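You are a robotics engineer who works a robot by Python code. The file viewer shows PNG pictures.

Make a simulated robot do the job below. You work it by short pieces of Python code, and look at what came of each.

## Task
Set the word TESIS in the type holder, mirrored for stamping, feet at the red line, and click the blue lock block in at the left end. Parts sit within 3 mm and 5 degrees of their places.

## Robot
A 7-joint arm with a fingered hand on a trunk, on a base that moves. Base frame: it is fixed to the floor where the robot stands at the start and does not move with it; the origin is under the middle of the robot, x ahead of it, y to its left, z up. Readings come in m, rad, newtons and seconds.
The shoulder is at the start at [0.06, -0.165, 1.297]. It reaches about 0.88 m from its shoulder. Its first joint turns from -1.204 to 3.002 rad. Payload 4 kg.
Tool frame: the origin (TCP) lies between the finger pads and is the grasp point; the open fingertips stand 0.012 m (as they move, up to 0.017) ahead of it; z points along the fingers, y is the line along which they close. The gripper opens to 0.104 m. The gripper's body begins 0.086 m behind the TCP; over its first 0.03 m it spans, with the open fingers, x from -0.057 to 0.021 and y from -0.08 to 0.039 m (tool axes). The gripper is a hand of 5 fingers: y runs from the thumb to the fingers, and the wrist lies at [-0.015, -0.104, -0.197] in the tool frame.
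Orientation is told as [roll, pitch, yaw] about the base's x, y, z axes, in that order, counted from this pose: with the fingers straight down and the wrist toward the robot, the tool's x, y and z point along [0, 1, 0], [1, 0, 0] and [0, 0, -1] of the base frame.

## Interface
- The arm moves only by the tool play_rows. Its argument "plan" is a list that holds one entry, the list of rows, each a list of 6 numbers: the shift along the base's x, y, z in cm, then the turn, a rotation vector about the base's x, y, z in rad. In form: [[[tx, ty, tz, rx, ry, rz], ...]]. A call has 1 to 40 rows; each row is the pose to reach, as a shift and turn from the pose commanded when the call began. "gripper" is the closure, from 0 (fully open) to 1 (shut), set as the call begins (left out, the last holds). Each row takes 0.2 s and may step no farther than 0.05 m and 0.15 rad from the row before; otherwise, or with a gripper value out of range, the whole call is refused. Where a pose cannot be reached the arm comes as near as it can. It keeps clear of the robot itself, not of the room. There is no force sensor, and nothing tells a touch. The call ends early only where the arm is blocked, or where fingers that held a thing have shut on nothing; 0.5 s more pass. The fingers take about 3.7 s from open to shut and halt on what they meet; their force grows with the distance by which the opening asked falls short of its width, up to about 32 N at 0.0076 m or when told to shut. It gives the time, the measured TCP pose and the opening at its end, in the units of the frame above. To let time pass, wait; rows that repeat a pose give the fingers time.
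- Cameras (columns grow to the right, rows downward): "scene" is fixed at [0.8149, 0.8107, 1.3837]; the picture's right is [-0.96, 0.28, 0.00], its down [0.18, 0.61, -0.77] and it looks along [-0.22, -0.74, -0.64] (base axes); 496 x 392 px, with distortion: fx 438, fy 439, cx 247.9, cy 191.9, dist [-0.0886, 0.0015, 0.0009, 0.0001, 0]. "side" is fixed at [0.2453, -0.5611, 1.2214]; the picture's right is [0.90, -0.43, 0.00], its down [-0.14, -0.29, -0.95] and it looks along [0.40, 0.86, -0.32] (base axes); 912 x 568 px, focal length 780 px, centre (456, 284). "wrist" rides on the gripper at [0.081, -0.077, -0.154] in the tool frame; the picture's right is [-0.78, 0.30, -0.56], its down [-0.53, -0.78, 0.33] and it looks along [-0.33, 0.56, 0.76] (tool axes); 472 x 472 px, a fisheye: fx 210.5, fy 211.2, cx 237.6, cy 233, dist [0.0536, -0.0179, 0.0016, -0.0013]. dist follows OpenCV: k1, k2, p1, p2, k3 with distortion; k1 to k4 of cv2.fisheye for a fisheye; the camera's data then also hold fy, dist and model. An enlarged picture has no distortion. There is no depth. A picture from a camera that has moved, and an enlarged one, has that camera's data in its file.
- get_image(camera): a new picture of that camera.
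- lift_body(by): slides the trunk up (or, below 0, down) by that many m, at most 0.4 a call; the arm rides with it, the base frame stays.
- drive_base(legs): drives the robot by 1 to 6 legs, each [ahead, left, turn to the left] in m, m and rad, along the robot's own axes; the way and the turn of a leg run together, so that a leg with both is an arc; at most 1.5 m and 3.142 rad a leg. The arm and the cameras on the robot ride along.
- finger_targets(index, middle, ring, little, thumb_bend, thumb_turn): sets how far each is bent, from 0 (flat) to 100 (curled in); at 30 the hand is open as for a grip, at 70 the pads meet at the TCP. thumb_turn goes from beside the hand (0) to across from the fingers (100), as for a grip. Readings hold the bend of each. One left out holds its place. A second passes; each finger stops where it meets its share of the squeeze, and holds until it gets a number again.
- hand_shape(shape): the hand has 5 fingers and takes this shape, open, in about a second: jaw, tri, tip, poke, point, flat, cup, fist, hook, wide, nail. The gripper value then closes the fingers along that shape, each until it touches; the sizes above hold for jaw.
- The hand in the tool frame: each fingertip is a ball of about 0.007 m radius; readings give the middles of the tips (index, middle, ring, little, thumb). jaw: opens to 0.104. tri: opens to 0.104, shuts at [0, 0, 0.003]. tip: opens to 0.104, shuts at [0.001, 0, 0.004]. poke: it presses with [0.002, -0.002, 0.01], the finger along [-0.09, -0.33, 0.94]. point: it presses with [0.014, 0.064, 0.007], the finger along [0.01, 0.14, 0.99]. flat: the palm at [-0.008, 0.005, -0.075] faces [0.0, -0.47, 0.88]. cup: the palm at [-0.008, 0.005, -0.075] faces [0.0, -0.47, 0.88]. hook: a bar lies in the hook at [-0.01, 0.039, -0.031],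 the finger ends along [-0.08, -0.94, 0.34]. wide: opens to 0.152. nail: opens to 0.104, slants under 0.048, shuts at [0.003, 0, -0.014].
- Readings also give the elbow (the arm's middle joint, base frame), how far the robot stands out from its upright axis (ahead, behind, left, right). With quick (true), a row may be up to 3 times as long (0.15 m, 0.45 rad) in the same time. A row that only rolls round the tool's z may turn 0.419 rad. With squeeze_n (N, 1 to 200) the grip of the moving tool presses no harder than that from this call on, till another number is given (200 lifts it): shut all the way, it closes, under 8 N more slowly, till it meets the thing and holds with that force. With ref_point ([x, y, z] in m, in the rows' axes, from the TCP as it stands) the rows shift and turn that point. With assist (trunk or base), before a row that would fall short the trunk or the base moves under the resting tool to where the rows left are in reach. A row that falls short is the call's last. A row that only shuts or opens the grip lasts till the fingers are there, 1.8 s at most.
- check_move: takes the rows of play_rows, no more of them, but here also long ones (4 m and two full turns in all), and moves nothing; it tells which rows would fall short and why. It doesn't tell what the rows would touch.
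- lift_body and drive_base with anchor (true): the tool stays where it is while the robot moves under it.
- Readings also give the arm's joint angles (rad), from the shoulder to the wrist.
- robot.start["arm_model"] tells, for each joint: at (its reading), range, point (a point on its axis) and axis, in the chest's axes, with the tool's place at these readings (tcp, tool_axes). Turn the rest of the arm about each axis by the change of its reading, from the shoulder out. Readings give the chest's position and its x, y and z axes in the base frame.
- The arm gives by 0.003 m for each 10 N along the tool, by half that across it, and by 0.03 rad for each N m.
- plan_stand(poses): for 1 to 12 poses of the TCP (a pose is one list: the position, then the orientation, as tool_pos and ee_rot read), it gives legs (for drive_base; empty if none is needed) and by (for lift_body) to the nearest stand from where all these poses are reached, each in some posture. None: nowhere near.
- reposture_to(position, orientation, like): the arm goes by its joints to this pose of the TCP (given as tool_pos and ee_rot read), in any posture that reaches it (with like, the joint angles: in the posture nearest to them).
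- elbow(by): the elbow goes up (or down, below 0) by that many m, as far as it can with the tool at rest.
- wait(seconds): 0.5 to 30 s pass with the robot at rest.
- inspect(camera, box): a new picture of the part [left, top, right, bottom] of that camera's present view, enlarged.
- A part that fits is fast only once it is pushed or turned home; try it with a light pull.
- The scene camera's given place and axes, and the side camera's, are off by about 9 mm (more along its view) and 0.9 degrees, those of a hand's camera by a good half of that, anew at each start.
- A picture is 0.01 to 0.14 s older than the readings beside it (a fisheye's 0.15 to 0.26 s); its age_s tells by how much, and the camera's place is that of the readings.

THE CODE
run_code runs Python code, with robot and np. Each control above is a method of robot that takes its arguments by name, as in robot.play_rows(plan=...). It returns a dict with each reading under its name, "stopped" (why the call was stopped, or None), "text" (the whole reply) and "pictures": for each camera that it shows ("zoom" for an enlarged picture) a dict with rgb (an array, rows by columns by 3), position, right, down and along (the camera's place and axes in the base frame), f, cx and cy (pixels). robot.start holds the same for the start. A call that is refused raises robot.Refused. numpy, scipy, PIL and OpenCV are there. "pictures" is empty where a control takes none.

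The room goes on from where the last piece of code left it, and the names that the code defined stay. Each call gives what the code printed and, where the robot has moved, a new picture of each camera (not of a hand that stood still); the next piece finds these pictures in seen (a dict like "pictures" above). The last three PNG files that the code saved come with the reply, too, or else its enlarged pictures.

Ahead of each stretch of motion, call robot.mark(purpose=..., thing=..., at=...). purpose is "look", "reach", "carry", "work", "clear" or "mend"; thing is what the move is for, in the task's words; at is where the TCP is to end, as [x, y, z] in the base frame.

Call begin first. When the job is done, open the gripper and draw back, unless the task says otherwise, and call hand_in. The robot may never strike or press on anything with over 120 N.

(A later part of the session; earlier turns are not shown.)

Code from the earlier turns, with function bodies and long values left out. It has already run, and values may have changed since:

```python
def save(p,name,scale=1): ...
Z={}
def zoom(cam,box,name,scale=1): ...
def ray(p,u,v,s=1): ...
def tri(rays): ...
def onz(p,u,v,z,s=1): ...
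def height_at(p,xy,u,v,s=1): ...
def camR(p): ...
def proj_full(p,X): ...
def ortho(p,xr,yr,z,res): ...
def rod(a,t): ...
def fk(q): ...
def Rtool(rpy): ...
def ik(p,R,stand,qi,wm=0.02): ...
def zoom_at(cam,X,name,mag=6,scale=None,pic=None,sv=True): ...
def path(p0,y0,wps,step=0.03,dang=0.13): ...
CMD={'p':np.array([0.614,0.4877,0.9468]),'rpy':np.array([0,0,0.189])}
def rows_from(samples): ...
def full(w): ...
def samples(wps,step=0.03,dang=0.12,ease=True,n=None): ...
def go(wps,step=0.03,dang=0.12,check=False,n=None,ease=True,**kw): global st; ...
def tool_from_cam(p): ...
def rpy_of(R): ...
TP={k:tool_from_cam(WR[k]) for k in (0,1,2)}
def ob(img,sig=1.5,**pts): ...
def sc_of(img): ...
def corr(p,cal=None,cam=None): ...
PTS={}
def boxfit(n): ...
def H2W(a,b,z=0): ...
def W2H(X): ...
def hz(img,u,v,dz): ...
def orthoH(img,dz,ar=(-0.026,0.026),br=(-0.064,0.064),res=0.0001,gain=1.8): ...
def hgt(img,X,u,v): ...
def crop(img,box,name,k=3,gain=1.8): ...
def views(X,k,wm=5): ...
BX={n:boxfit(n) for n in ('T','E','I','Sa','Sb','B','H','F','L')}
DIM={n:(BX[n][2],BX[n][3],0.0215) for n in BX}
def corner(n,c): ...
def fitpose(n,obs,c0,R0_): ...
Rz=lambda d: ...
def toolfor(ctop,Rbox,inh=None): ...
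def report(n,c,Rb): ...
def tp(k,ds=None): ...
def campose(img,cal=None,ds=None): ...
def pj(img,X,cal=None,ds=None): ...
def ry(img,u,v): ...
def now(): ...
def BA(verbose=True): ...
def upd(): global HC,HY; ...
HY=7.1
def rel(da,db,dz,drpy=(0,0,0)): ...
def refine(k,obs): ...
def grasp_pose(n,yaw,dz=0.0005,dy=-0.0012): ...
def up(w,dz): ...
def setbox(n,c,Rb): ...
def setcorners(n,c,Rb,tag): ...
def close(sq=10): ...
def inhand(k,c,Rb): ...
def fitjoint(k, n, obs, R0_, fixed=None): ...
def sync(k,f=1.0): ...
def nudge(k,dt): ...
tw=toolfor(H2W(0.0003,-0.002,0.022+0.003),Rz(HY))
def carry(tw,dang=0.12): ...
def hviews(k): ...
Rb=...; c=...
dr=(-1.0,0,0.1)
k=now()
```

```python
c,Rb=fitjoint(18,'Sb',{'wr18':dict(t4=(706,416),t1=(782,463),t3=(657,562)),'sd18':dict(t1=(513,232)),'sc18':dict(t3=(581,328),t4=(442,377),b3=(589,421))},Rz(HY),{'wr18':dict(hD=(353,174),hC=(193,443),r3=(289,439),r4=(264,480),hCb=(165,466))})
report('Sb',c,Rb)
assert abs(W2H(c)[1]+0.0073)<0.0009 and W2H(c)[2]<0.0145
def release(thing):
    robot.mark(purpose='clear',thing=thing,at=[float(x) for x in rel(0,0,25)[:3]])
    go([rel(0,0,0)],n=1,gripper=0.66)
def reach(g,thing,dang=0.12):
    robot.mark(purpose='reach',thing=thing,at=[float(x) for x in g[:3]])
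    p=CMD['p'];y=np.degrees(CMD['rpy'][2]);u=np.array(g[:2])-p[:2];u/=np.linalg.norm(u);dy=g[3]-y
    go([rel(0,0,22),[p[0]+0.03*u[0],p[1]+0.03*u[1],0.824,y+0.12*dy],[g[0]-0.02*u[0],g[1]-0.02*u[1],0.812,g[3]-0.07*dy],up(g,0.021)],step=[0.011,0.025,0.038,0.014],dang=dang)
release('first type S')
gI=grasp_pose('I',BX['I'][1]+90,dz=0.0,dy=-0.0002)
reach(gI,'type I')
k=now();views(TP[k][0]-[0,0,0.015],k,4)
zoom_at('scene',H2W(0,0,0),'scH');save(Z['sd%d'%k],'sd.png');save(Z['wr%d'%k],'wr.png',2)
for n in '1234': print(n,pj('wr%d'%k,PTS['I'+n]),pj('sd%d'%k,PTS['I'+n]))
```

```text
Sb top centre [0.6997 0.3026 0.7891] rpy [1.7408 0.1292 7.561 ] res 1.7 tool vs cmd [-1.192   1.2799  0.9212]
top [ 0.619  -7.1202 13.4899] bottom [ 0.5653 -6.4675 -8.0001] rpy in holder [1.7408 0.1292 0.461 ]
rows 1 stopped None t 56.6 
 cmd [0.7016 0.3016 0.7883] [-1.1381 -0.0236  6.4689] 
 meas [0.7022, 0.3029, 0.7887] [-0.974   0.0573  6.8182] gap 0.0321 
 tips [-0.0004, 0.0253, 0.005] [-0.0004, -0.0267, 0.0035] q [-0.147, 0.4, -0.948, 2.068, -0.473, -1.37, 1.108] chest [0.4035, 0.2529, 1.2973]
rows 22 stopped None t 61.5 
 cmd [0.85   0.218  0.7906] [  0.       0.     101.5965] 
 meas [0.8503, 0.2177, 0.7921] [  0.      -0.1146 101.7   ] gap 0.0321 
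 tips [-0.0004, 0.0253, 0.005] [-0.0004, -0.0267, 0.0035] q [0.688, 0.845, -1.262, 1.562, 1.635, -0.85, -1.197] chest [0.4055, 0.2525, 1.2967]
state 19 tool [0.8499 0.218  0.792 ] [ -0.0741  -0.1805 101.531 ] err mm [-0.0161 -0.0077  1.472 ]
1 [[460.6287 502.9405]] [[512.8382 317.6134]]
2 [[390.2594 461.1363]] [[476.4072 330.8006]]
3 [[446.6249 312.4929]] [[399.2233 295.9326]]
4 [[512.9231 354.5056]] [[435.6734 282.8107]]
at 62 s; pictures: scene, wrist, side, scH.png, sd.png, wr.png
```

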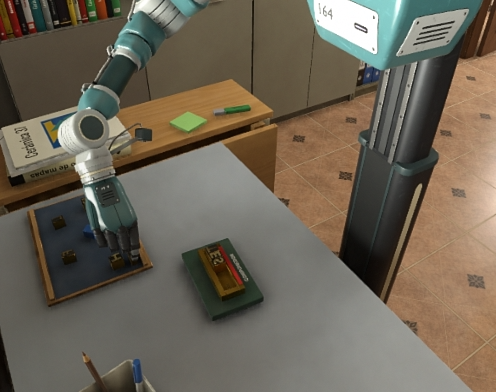

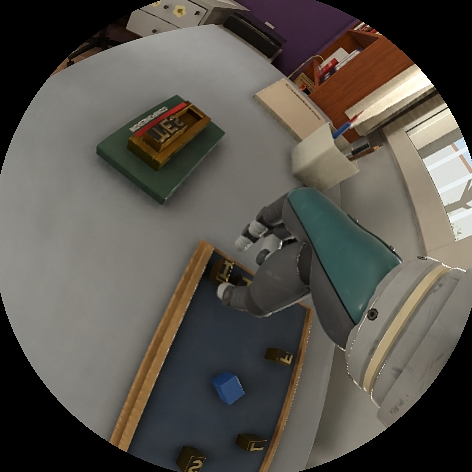

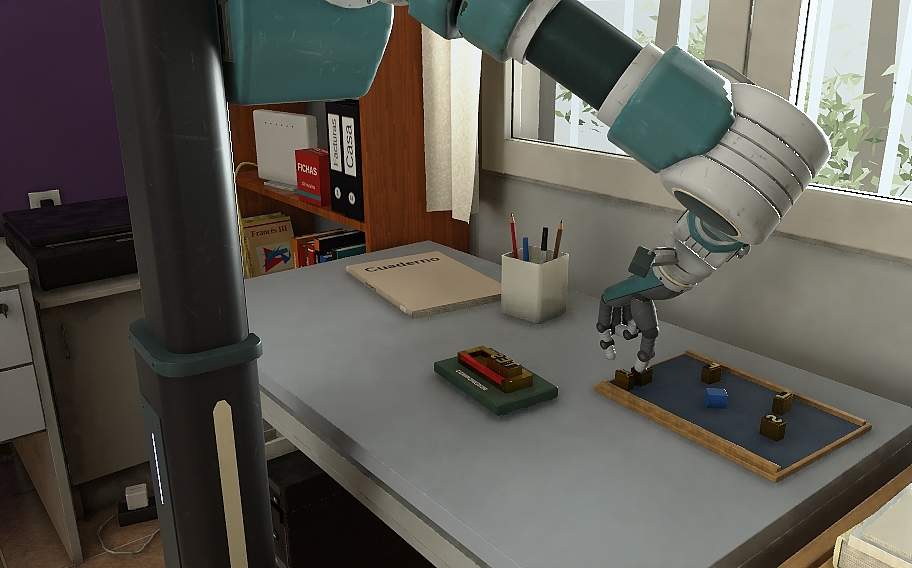

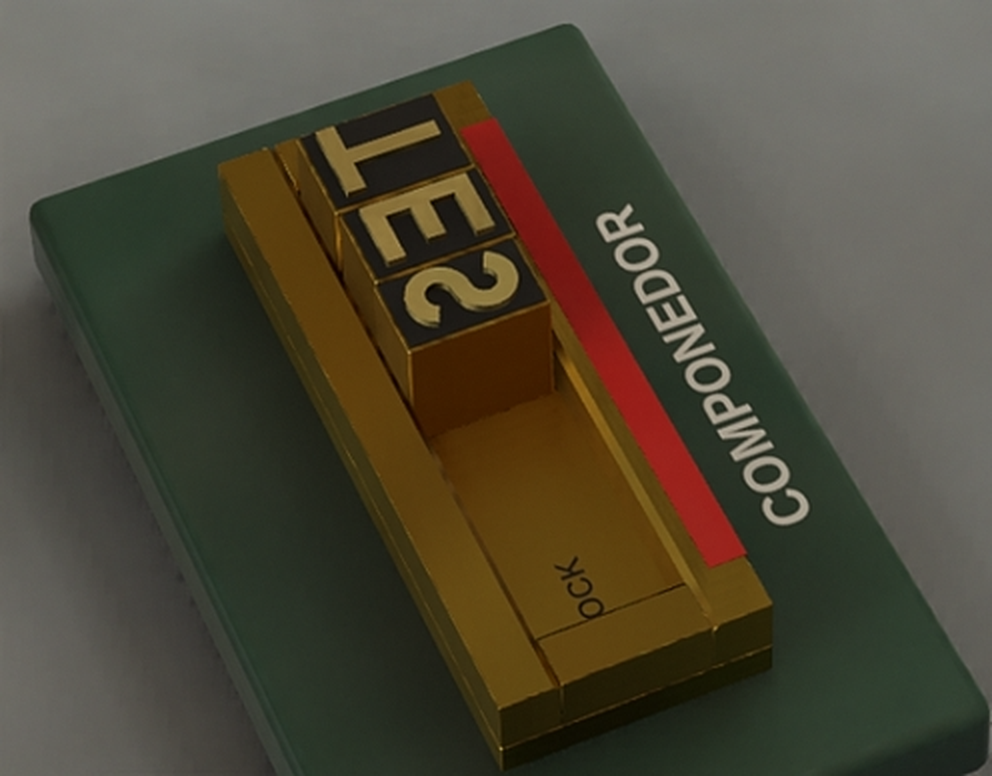

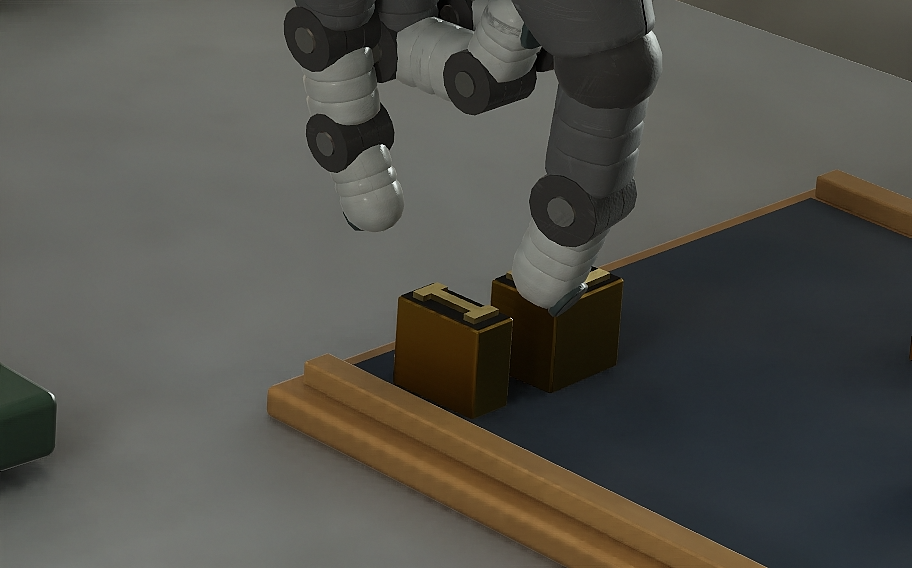

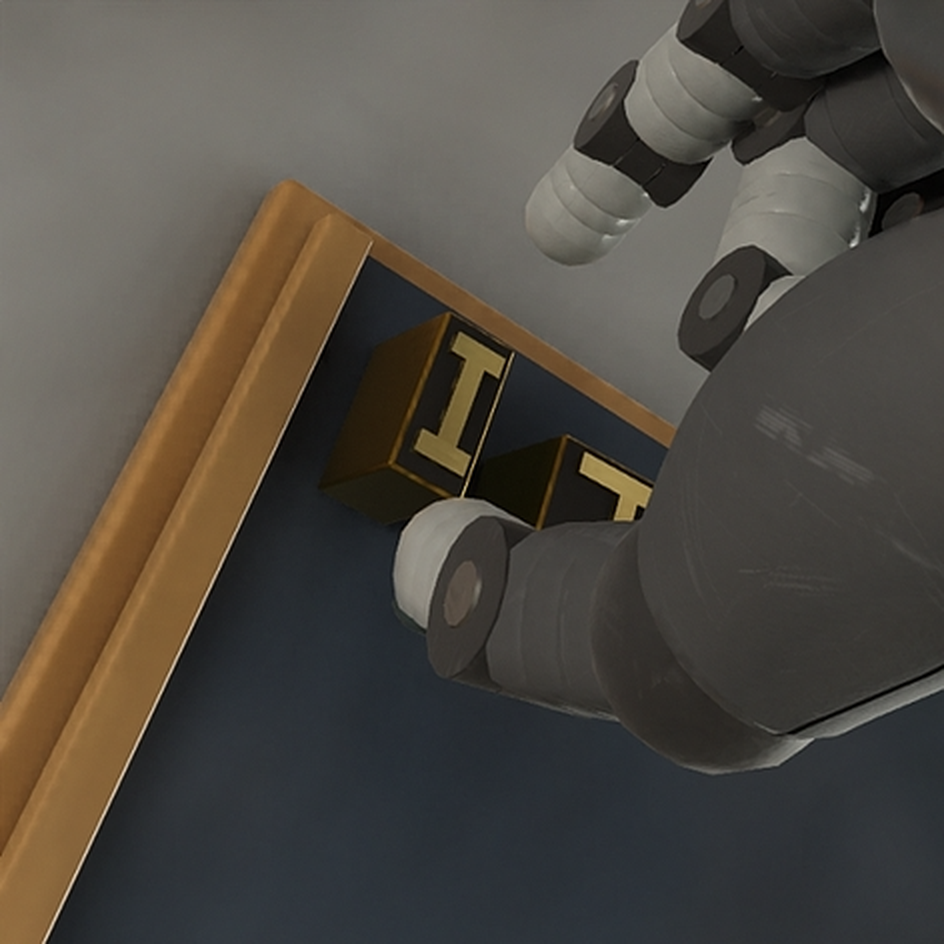

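```python
refine(19,{'wr19':dict(I3=(447,311),I4=(514,353),I2=(391,464),H3=(564,435))})
print('S',[hz('scH',*uv,0.012) for uv in [(378,285),(517,237),(550,302),(411,351)]])
DIM['I']=(0.0118,0.0234,0.0215)
sync(19,0.7)
go([up(gI,0.013),gI],step=0.006)
k=now();views(TP[k][0]-[0,0,0.005],k,4)
```

```text
state 19 [0.8499 0.2181 0.7919] [ -0.087   -0.176  101.5152] vs cmd [-0.0264  0.0856  1.345 ] res 1.21
S [array([ 11.7219, -14.1192,  12.    ]), array([-11.7623, -14.0454,  12.    ]), array([-11.2316,   0.4125,  12.    ]), array([12.0292,  0.3874, 12.    ])]
rows 4 stopped None t 63.4 
 cmd [0.85   0.218  0.7696] [  0.       0.     101.5965] 
 meas [0.8479, 0.2193, 0.7704] [  0.0573   0.1146 101.5854] gap 0.0321 
 tips [-0.0004, 0.0253, 0.005] [-0.0004, -0.0267, 0.0035] q [0.66, 0.815, -1.26, 1.506, 1.637, -0.831, -1.241] chest [0.4053, 0.2525, 1.2967]
state 20 tool [0.8487 0.2197 0.7704] [ -0.1412  -0.0975 101.5504] err mm [-1.2265  1.7322  0.856 ]
at 63 s; pictures: scene, wrist, side, sc20.png, sd20.png, wr20.png
```

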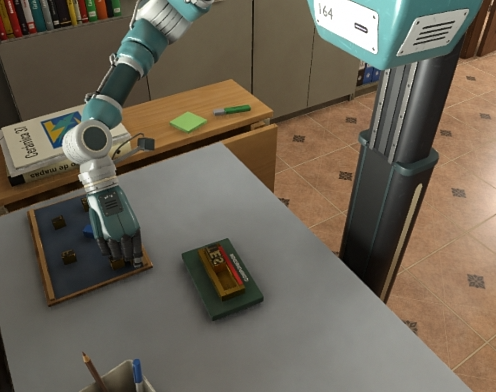

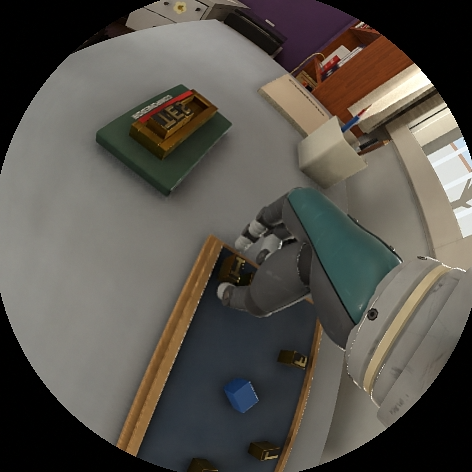

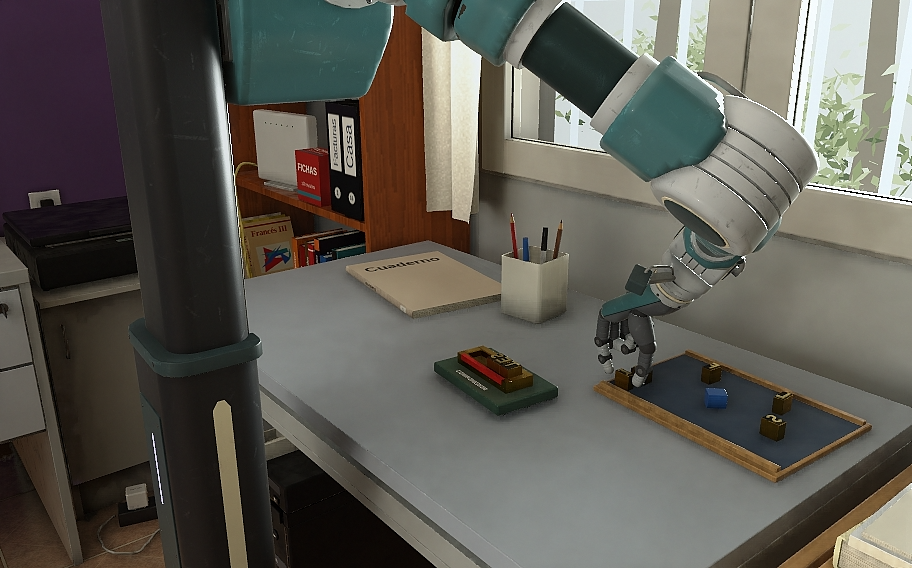

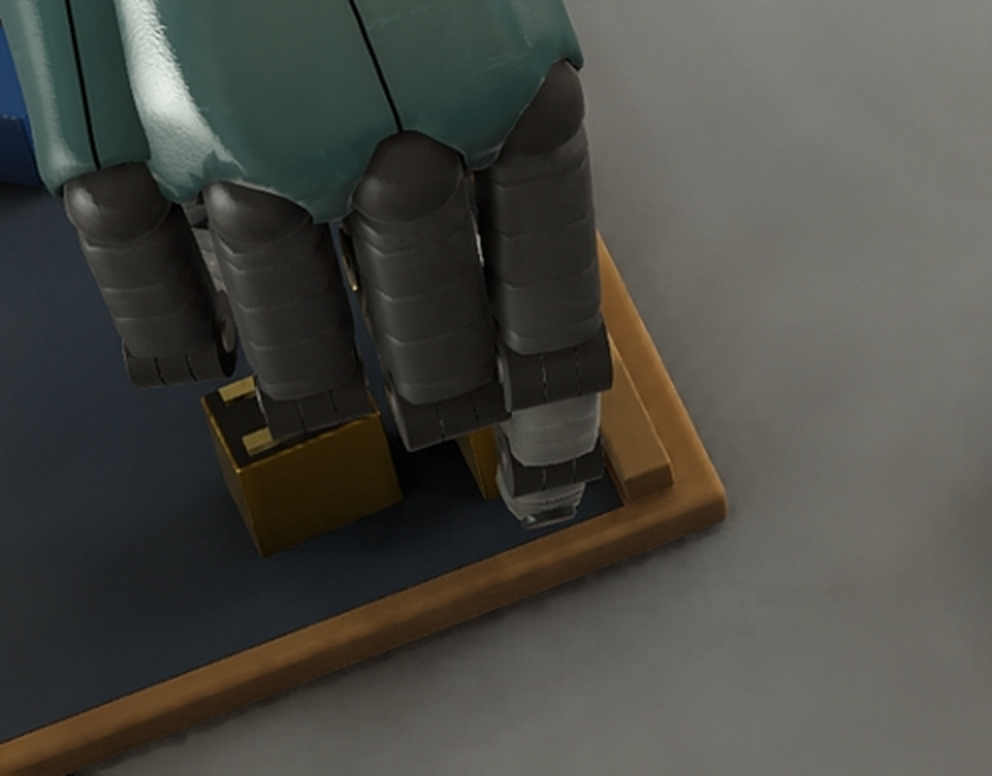

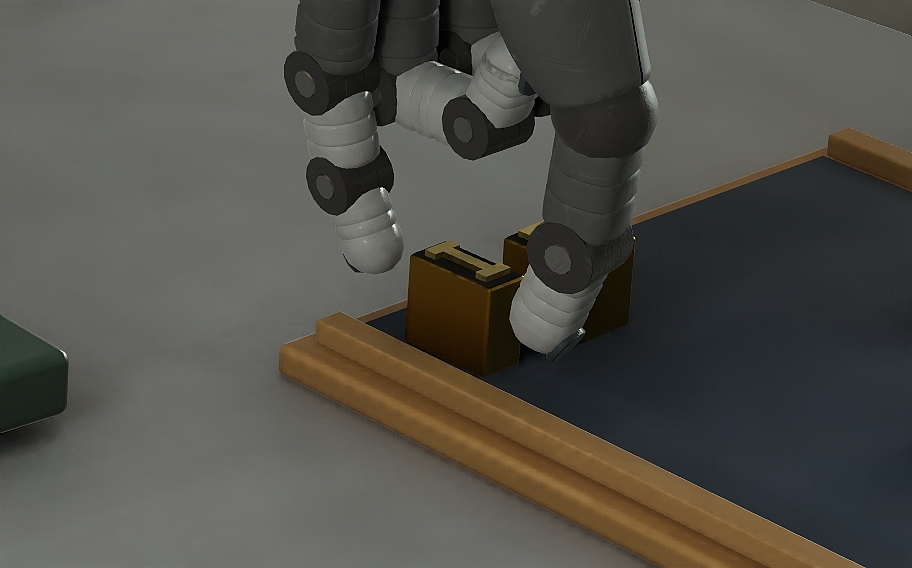

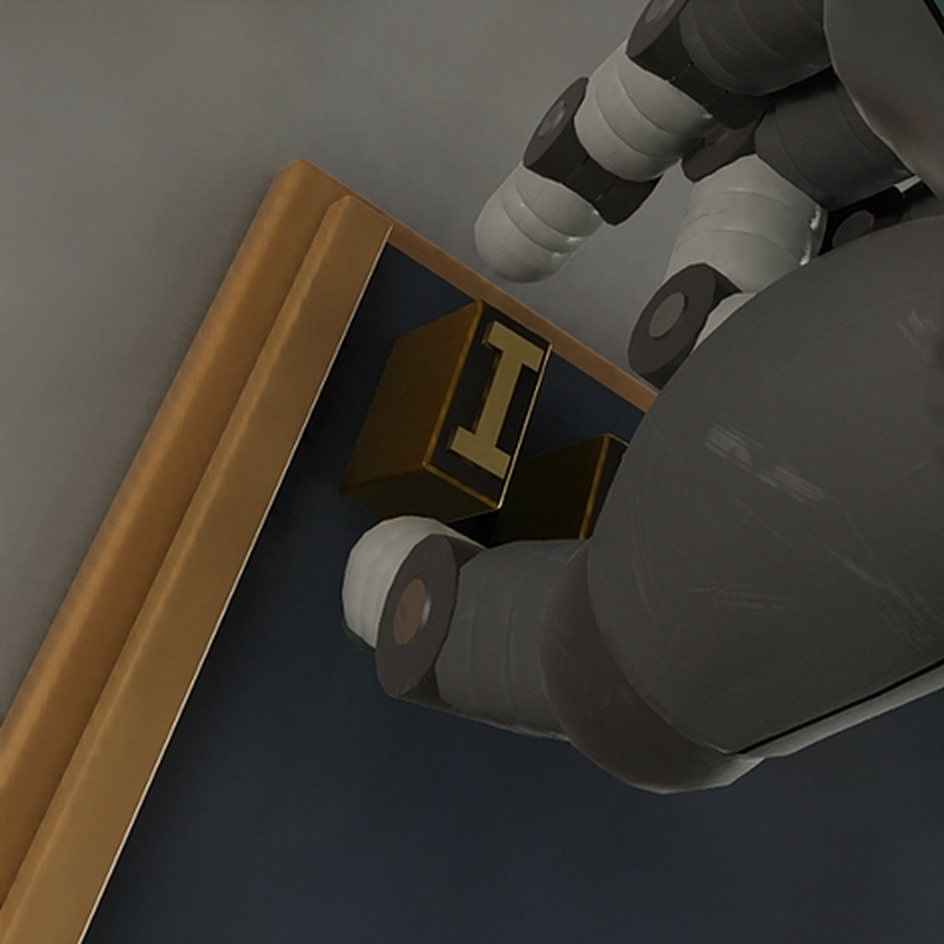

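```python
refine(20,{'wr20':dict(I3=(481,299),I4=(552,345),I2=(425,463),I1=(501,507),H3=(608,434))})
t,R=TP[20];d=R.T@(BX['I'][0]-t);print(d*1000)
if abs(d[0])<0.0013 and d[2]<0.0017:
    close();k=now();views(TP[k][0]-[0,0,0.005],k,4)
```

```text
state 20 [0.8493 0.2191 0.7704] [ -0.147   -0.0956 101.528 ] vs cmd [-0.6438  1.075   0.8287] res 1.42
[-0.4136 -0.9834  0.8281]
rows 1 stopped None t 64.7 
 cmd [0.85   0.218  0.7696] [  0.       0.     101.5965] 
 meas [0.8478, 0.2189, 0.7704] [  0.0573   0.     101.5854] gap 0.0197 
 tips [0.0002, 0.0156, 0.004] [-0.0003, -0.0186, 0.0025] q [0.66, 0.815, -1.26, 1.506, 1.639, -0.831, -1.243] chest [0.4054, 0.2525, 1.2967]
state 21 tool [0.8488 0.2193 0.7704] [ -0.1092  -0.1193 101.5438] err mm [-1.2117  1.2649  0.8397]
at 65 s; pictures: scene, wrist, side, sc21.png, sd21.png, wr21.png
```

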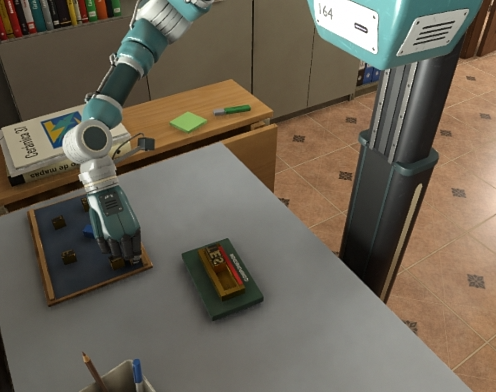

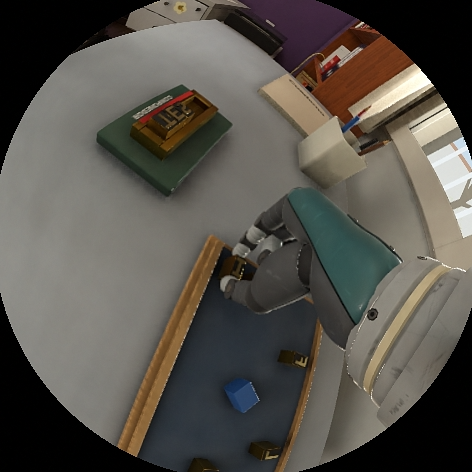

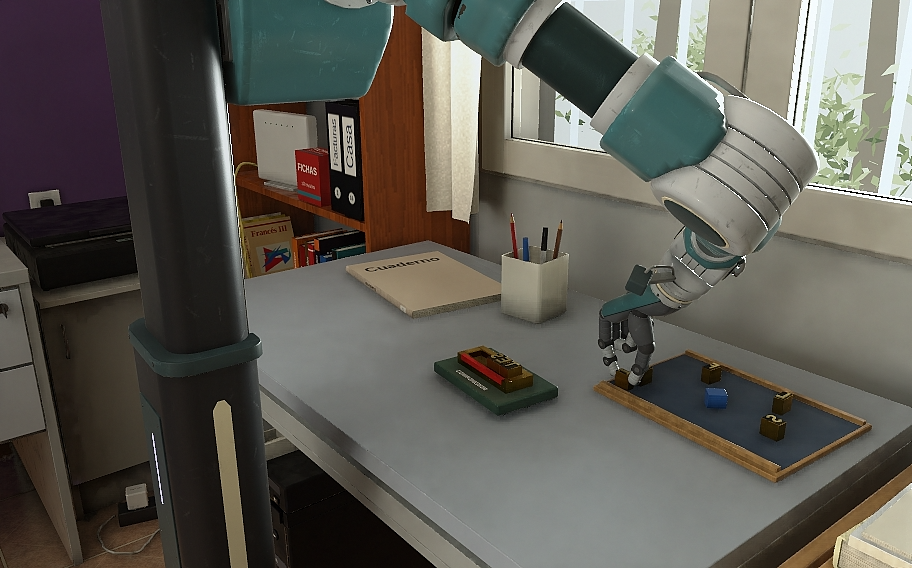

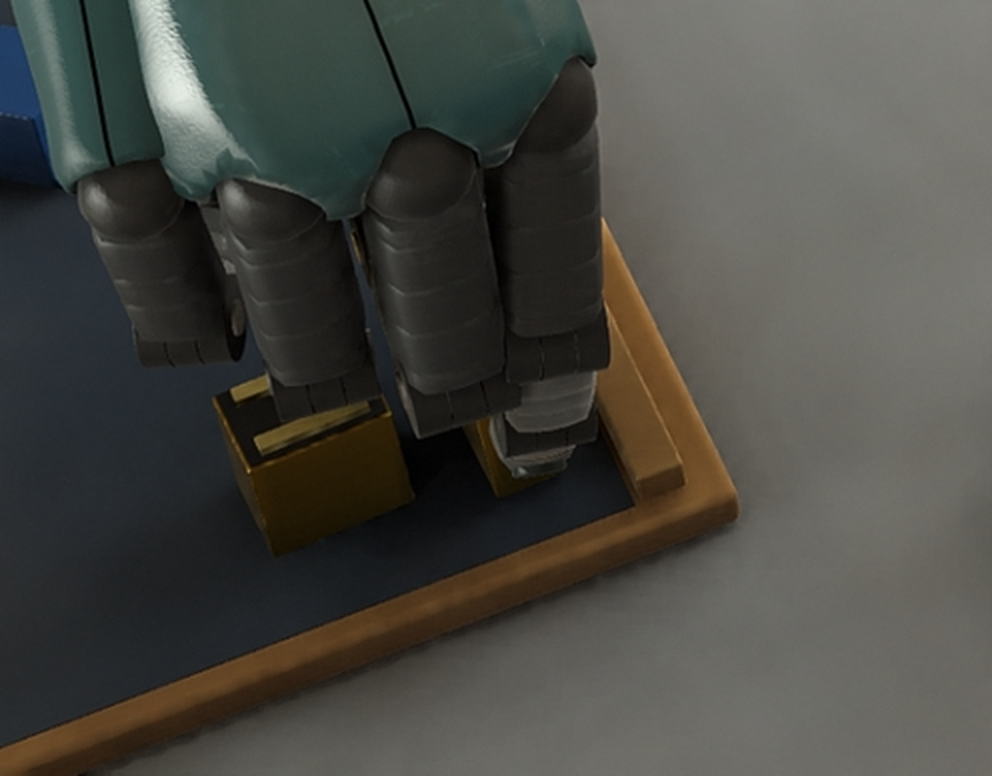

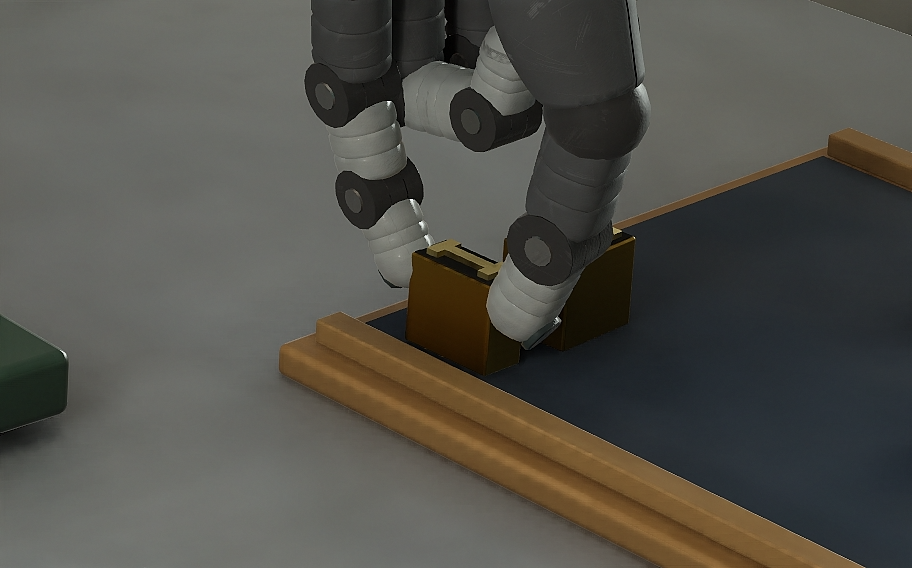

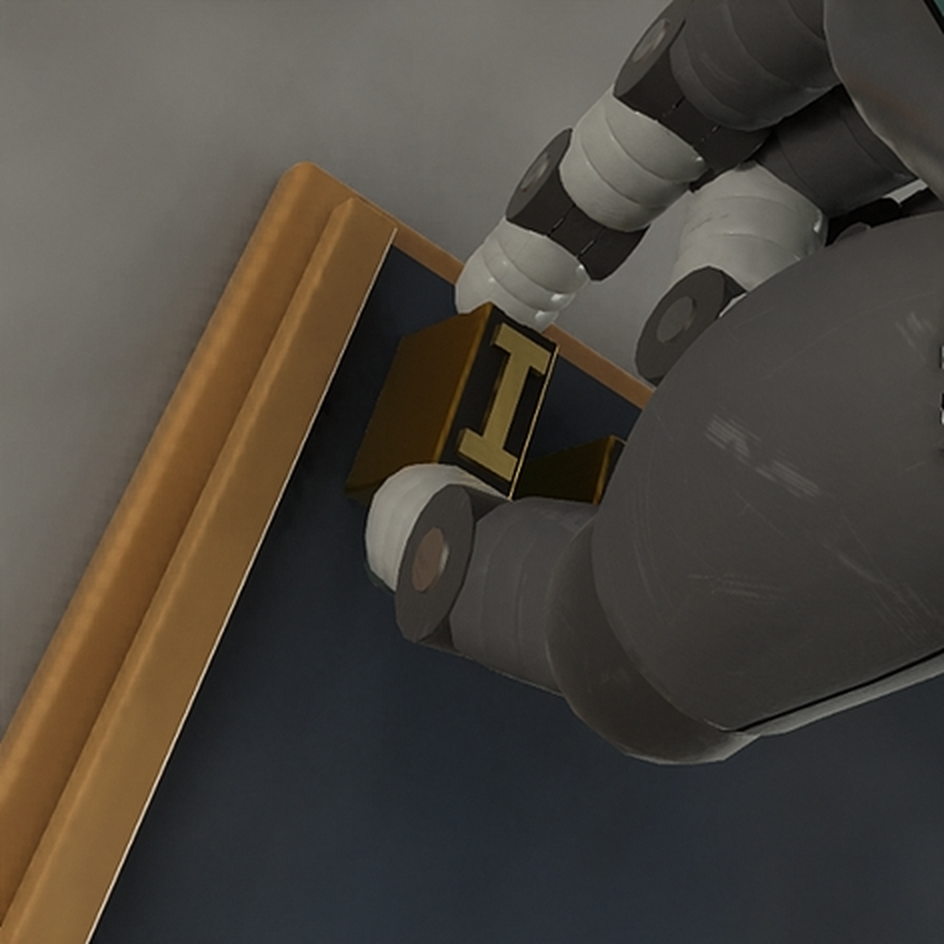

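```python
DIM['I']=(0.0234,0.0118,0.0215)
c,Rb=fitjoint(21,'I',{'wr21':dict(t4=(489,301),t1=(559,347),b3=(345,493),b4=(402,340)),'sd21':dict(t4=(413,254),b4=(405,341),b3=(484,377))},Rz(101.5),{'wr21':dict(H3=(612,436))})
INH=inhand(21,c,Rb)
tw=toolfor(H2W(0.001,0.0108,0.022+0.0035),Rz(HY));print(tw)
robot.mark(purpose='carry',thing='type I',at=[float(x) for x in toolfor(H2W(0,0.0063,0.012),Rz(HY))[:3]])
carry(tw)
k=now();hviews(k)
```

```text
I top centre [0.8507 0.2189 0.769 ] rpy [  0.9969   0.1516 102.1602] res 1.04 tool vs cmd [-1.1872  0.9171  0.8304]
in hand [-1.9314 -0.395   1.4474]
[np.float64(0.6980158796485512), np.float64(0.32245068109377045), np.float64(0.8025006202093369), np.float64(-1.1072602723461888), np.float64(-0.2776316920320512), np.float64(6.511278946667899)]
rows 26 stopped None t 70.3 
 cmd [0.698  0.3225 0.8025] [-1.1073 -0.2776  6.5113] 
 meas [0.6979, 0.3233, 0.8021] [-1.1459 -0.2292  6.7609] gap 0.0192 
 tips [0.0002, 0.0156, 0.004] [-0.0001, -0.0181, 0.0032] q [-0.075, 0.375, -1.037, 2.077, -0.478, -1.459, 1.145] chest [0.4042, 0.2534, 1.2975]
state 22 tool [0.697  0.3226 0.8045] [-1.0646 -0.3371  6.6924] err mm [-1.056   0.1114  1.9878]
at 70 s; pictures: scene, wrist, side, sc22.png, sd22.png, wr22.png
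```

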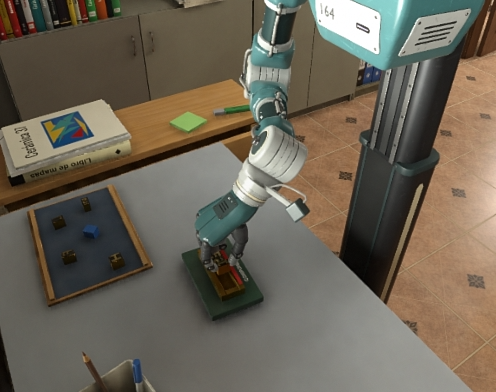

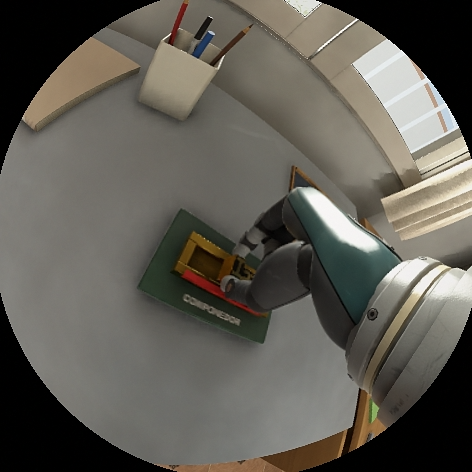

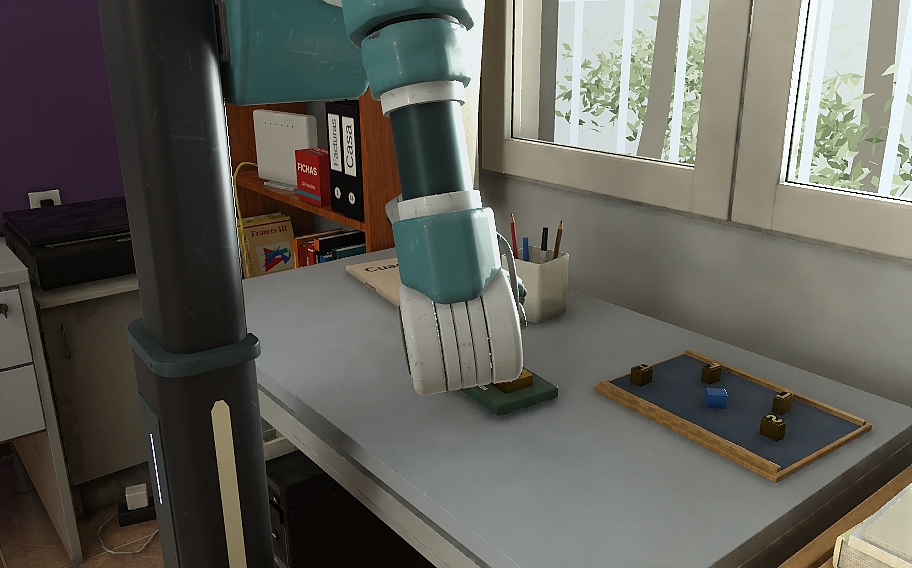

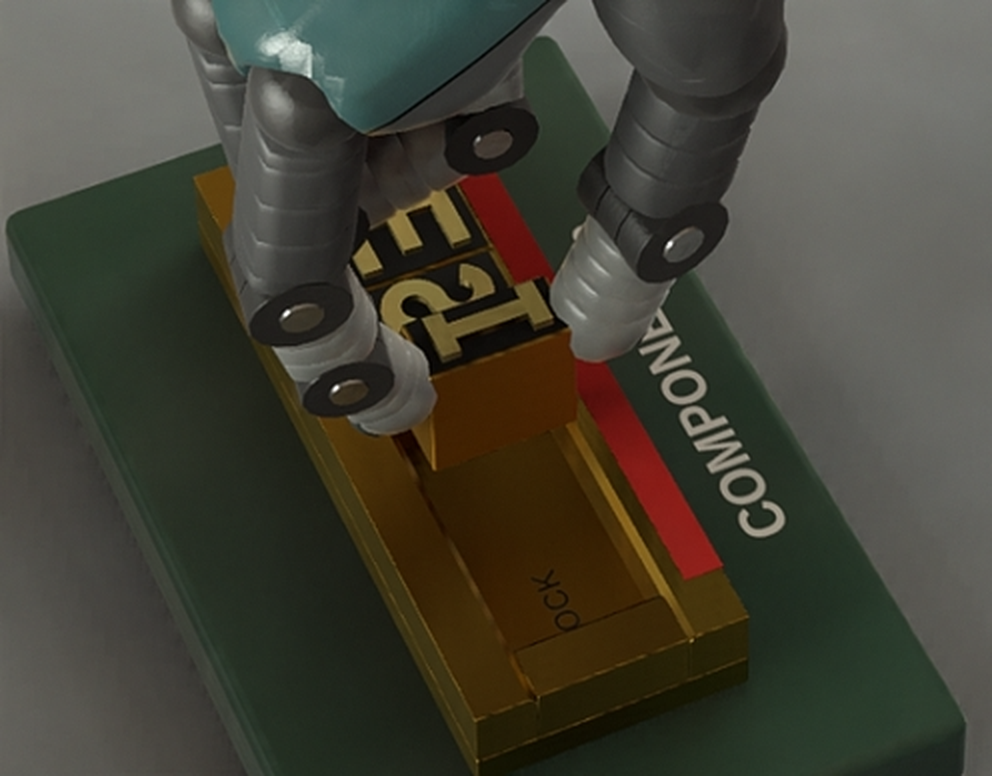

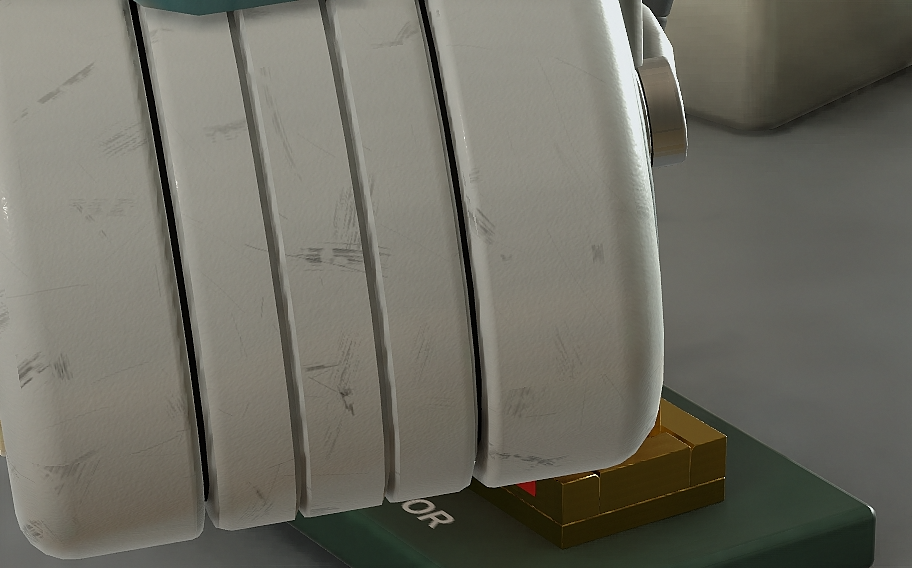

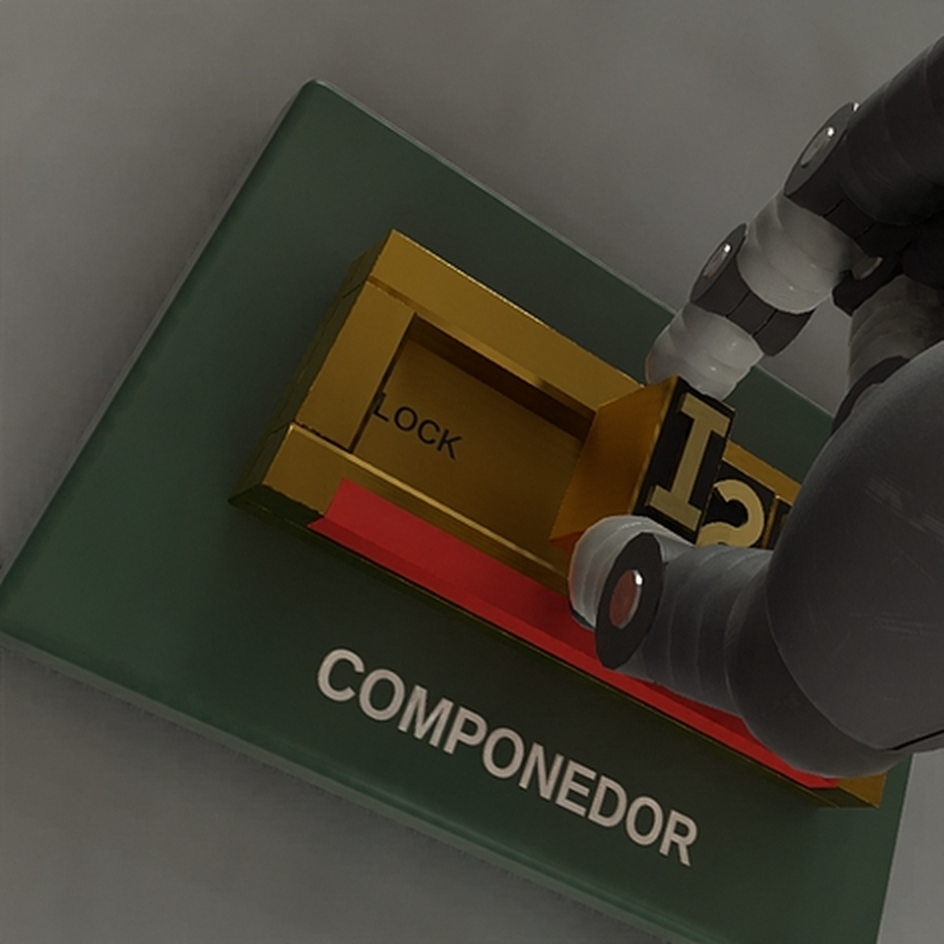

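```python
c,Rb=fitjoint(22,'I',{'wr22':dict(t4=(677,374),t1=(735,411),b3=(550,541),b4=(599,410)),'sc22':dict(t2=(541,276),t3=(569,328),t4=(431,376),t1=(402,323),b3=(577,422),b4=(437,472))},Rz(HY),{'wr22':dict(hD=(393,229),hC=(261,484),r3=(344,477),r4=(325,515),hCb=(228,501),hB=(879,808))})
report('I',c,Rb);INH=inhand(22,c,Rb)
```

```text
I top centre [0.6966 0.3216 0.8027] rpy [0.5062 0.1912 7.1609] res 2.06 tool vs cmd [-1.0549  0.7308  0.8333]
top [-0.1281 12.0737 27.1194] bottom [-0.2    12.2636  5.6204] rpy in holder [0.5062 0.1912 0.0609]
in hand [-1.529  -0.5734  0.6502]
at 70 s; pictures: none, as the robot has not moved
```

```python
dr=(-0.5,0,0)
go([rel(0.1,-0.5,-4,dr),rel(0.1,-2.0,-12.5,dr),rel(0.0,-6.2,-14.4,dr)],step=[0.003,0.003,0.002])
k=now();hviews(k)
```

```text
rows 7 stopped None t 72.6 
 cmd [0.6988 0.3163 0.7881] [-1.6073 -0.2776  6.5113] 
 meas [0.6995, 0.3157, 0.7881] [-1.3751  0.0573  6.7036] gap 0.019 
 tips [0.0002, 0.0156, 0.004] [-0.0001, -0.0181, 0.0032] q [-0.084, 0.391, -1.028, 2.044, -0.475, -1.417, 1.161] chest [0.404, 0.2538, 1.2975]
state 23 tool [0.6984 0.316  0.7883] [-1.4723 -0.0679  6.7374] err mm [-0.3465 -0.325   0.2273]
at 73 s; pictures: scene, wrist, side, sc23.png, sd23.png, wr23.png
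```

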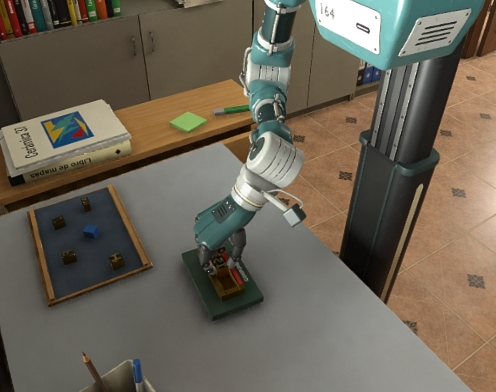

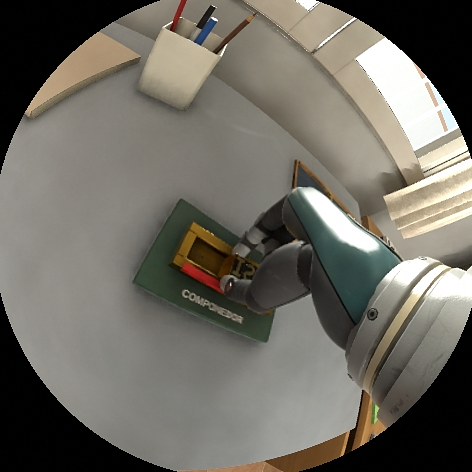

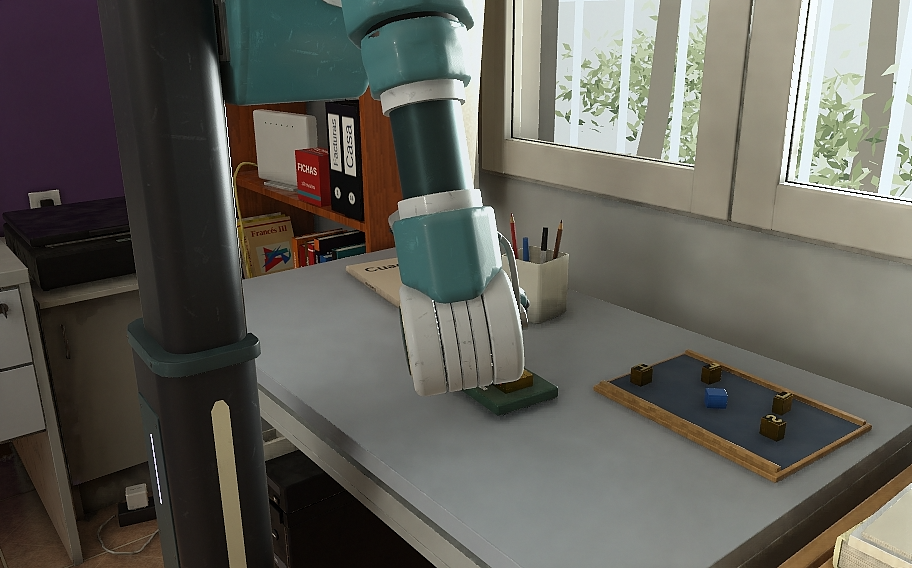

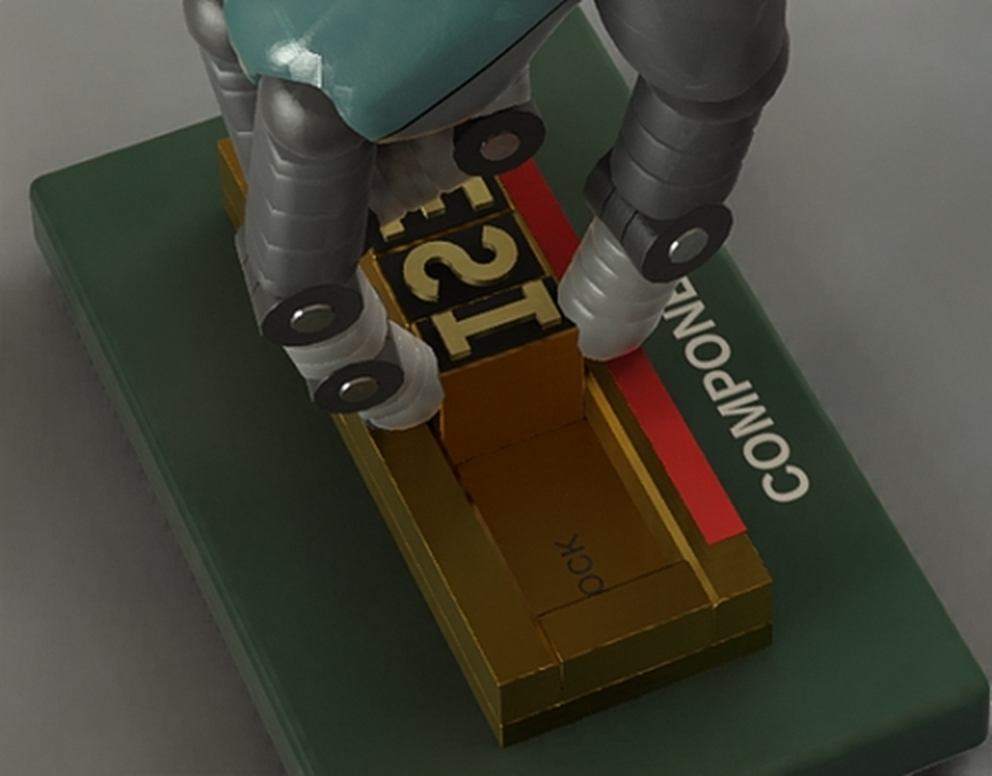

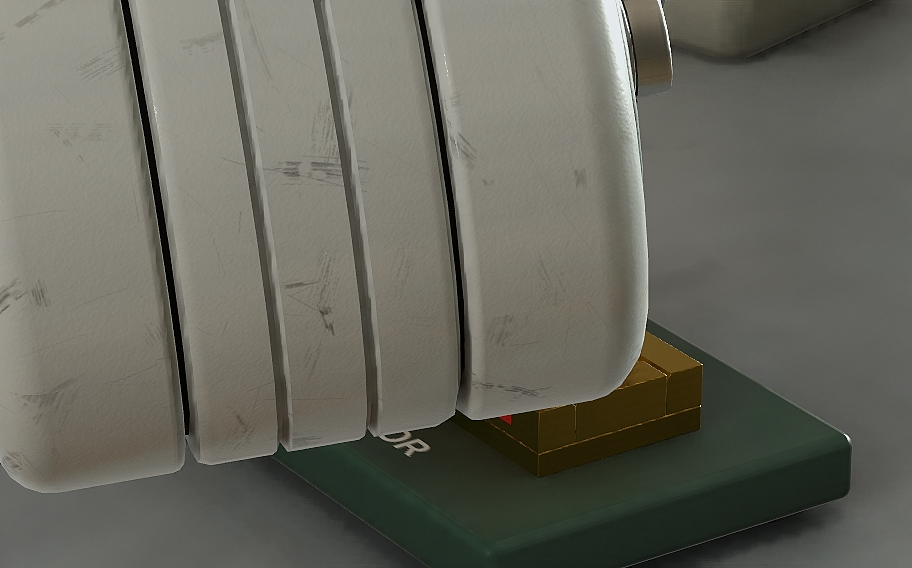

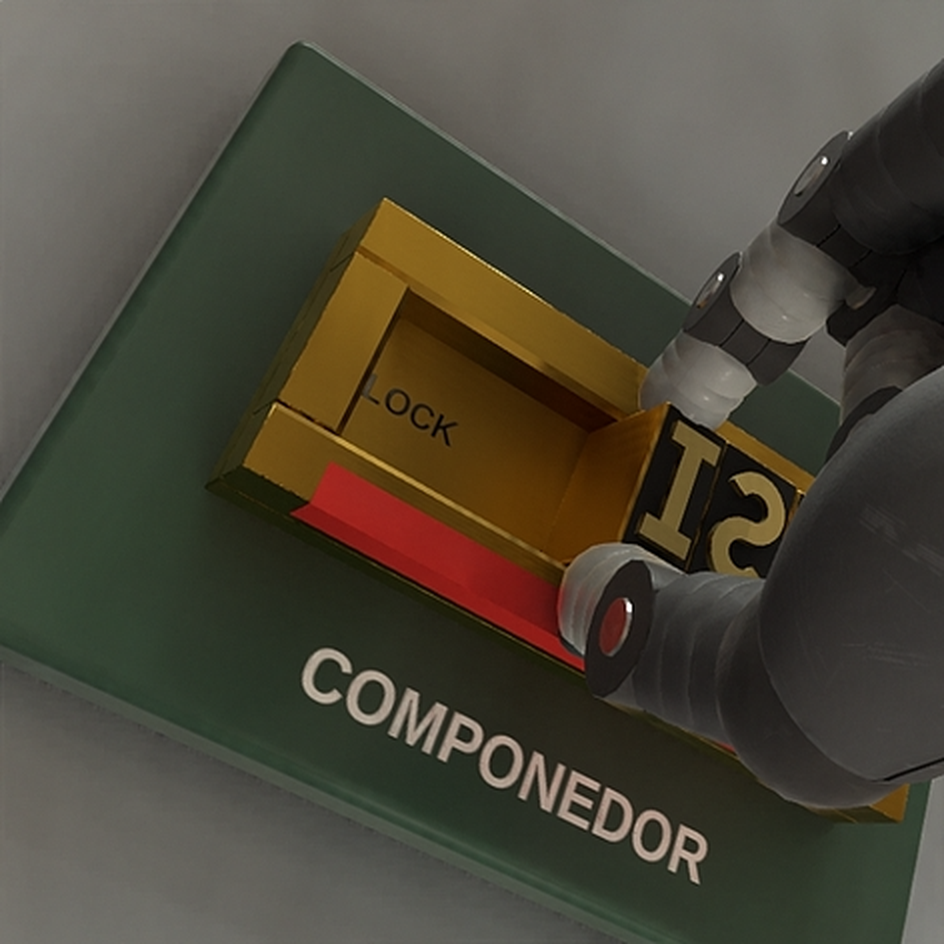

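```python
c,Rb=fitjoint(23,'I',{'wr23':dict(t4=(668,402),t1=(727,440),b4=(589,435)),'sc23':dict(t2=(550,274),t3=(578,325),t4=(440,373),t1=(412,322),b3=(585,417))},Rz(HY),{'wr23':dict(hD=(385,197),hC=(241,464),r3=(330,462),r4=(309,503),hCb=(205,487),hB=(902,823))})
report('I',c,Rb)
gS=grasp_pose('Sa',BX['Sa'][1]+90,dz=0.0,dy=-0.0004)
go([rel(0,0,22),[0.72,0.29,0.824,17],[0.917,0.05,0.812,93],up(gS,0.021),gS],check=True)
print([hz('sc23',*uv,0.012) for uv in [(374,257),(513,211)]])
```

```text
I top centre [0.6976 0.315  0.788 ] rpy [0.903  0.1088 6.9452] res 1.57 tool vs cmd [-0.8507 -0.1932  0.4242]
top [ 0.0575  5.4296 12.4075] bottom [ 0.0176  5.7685 -9.0898] rpy in holder [ 0.903   0.1088 -0.1548]
17 every row is in reach
fingertips at the last pose, as now bent (base frame): [[0.926, 0.049, 0.765], [0.938, 0.033, 0.827], [0.954, 0.034, 0.835], [0.966, 0.035, 0.84], [0.932, 0.016, 0.766]]
[array([ 11.9406, -15.2565,  12.    ]), array([-11.4012, -14.8101,  12.    ])]
at 73 s; pictures: scene, wrist, side
```

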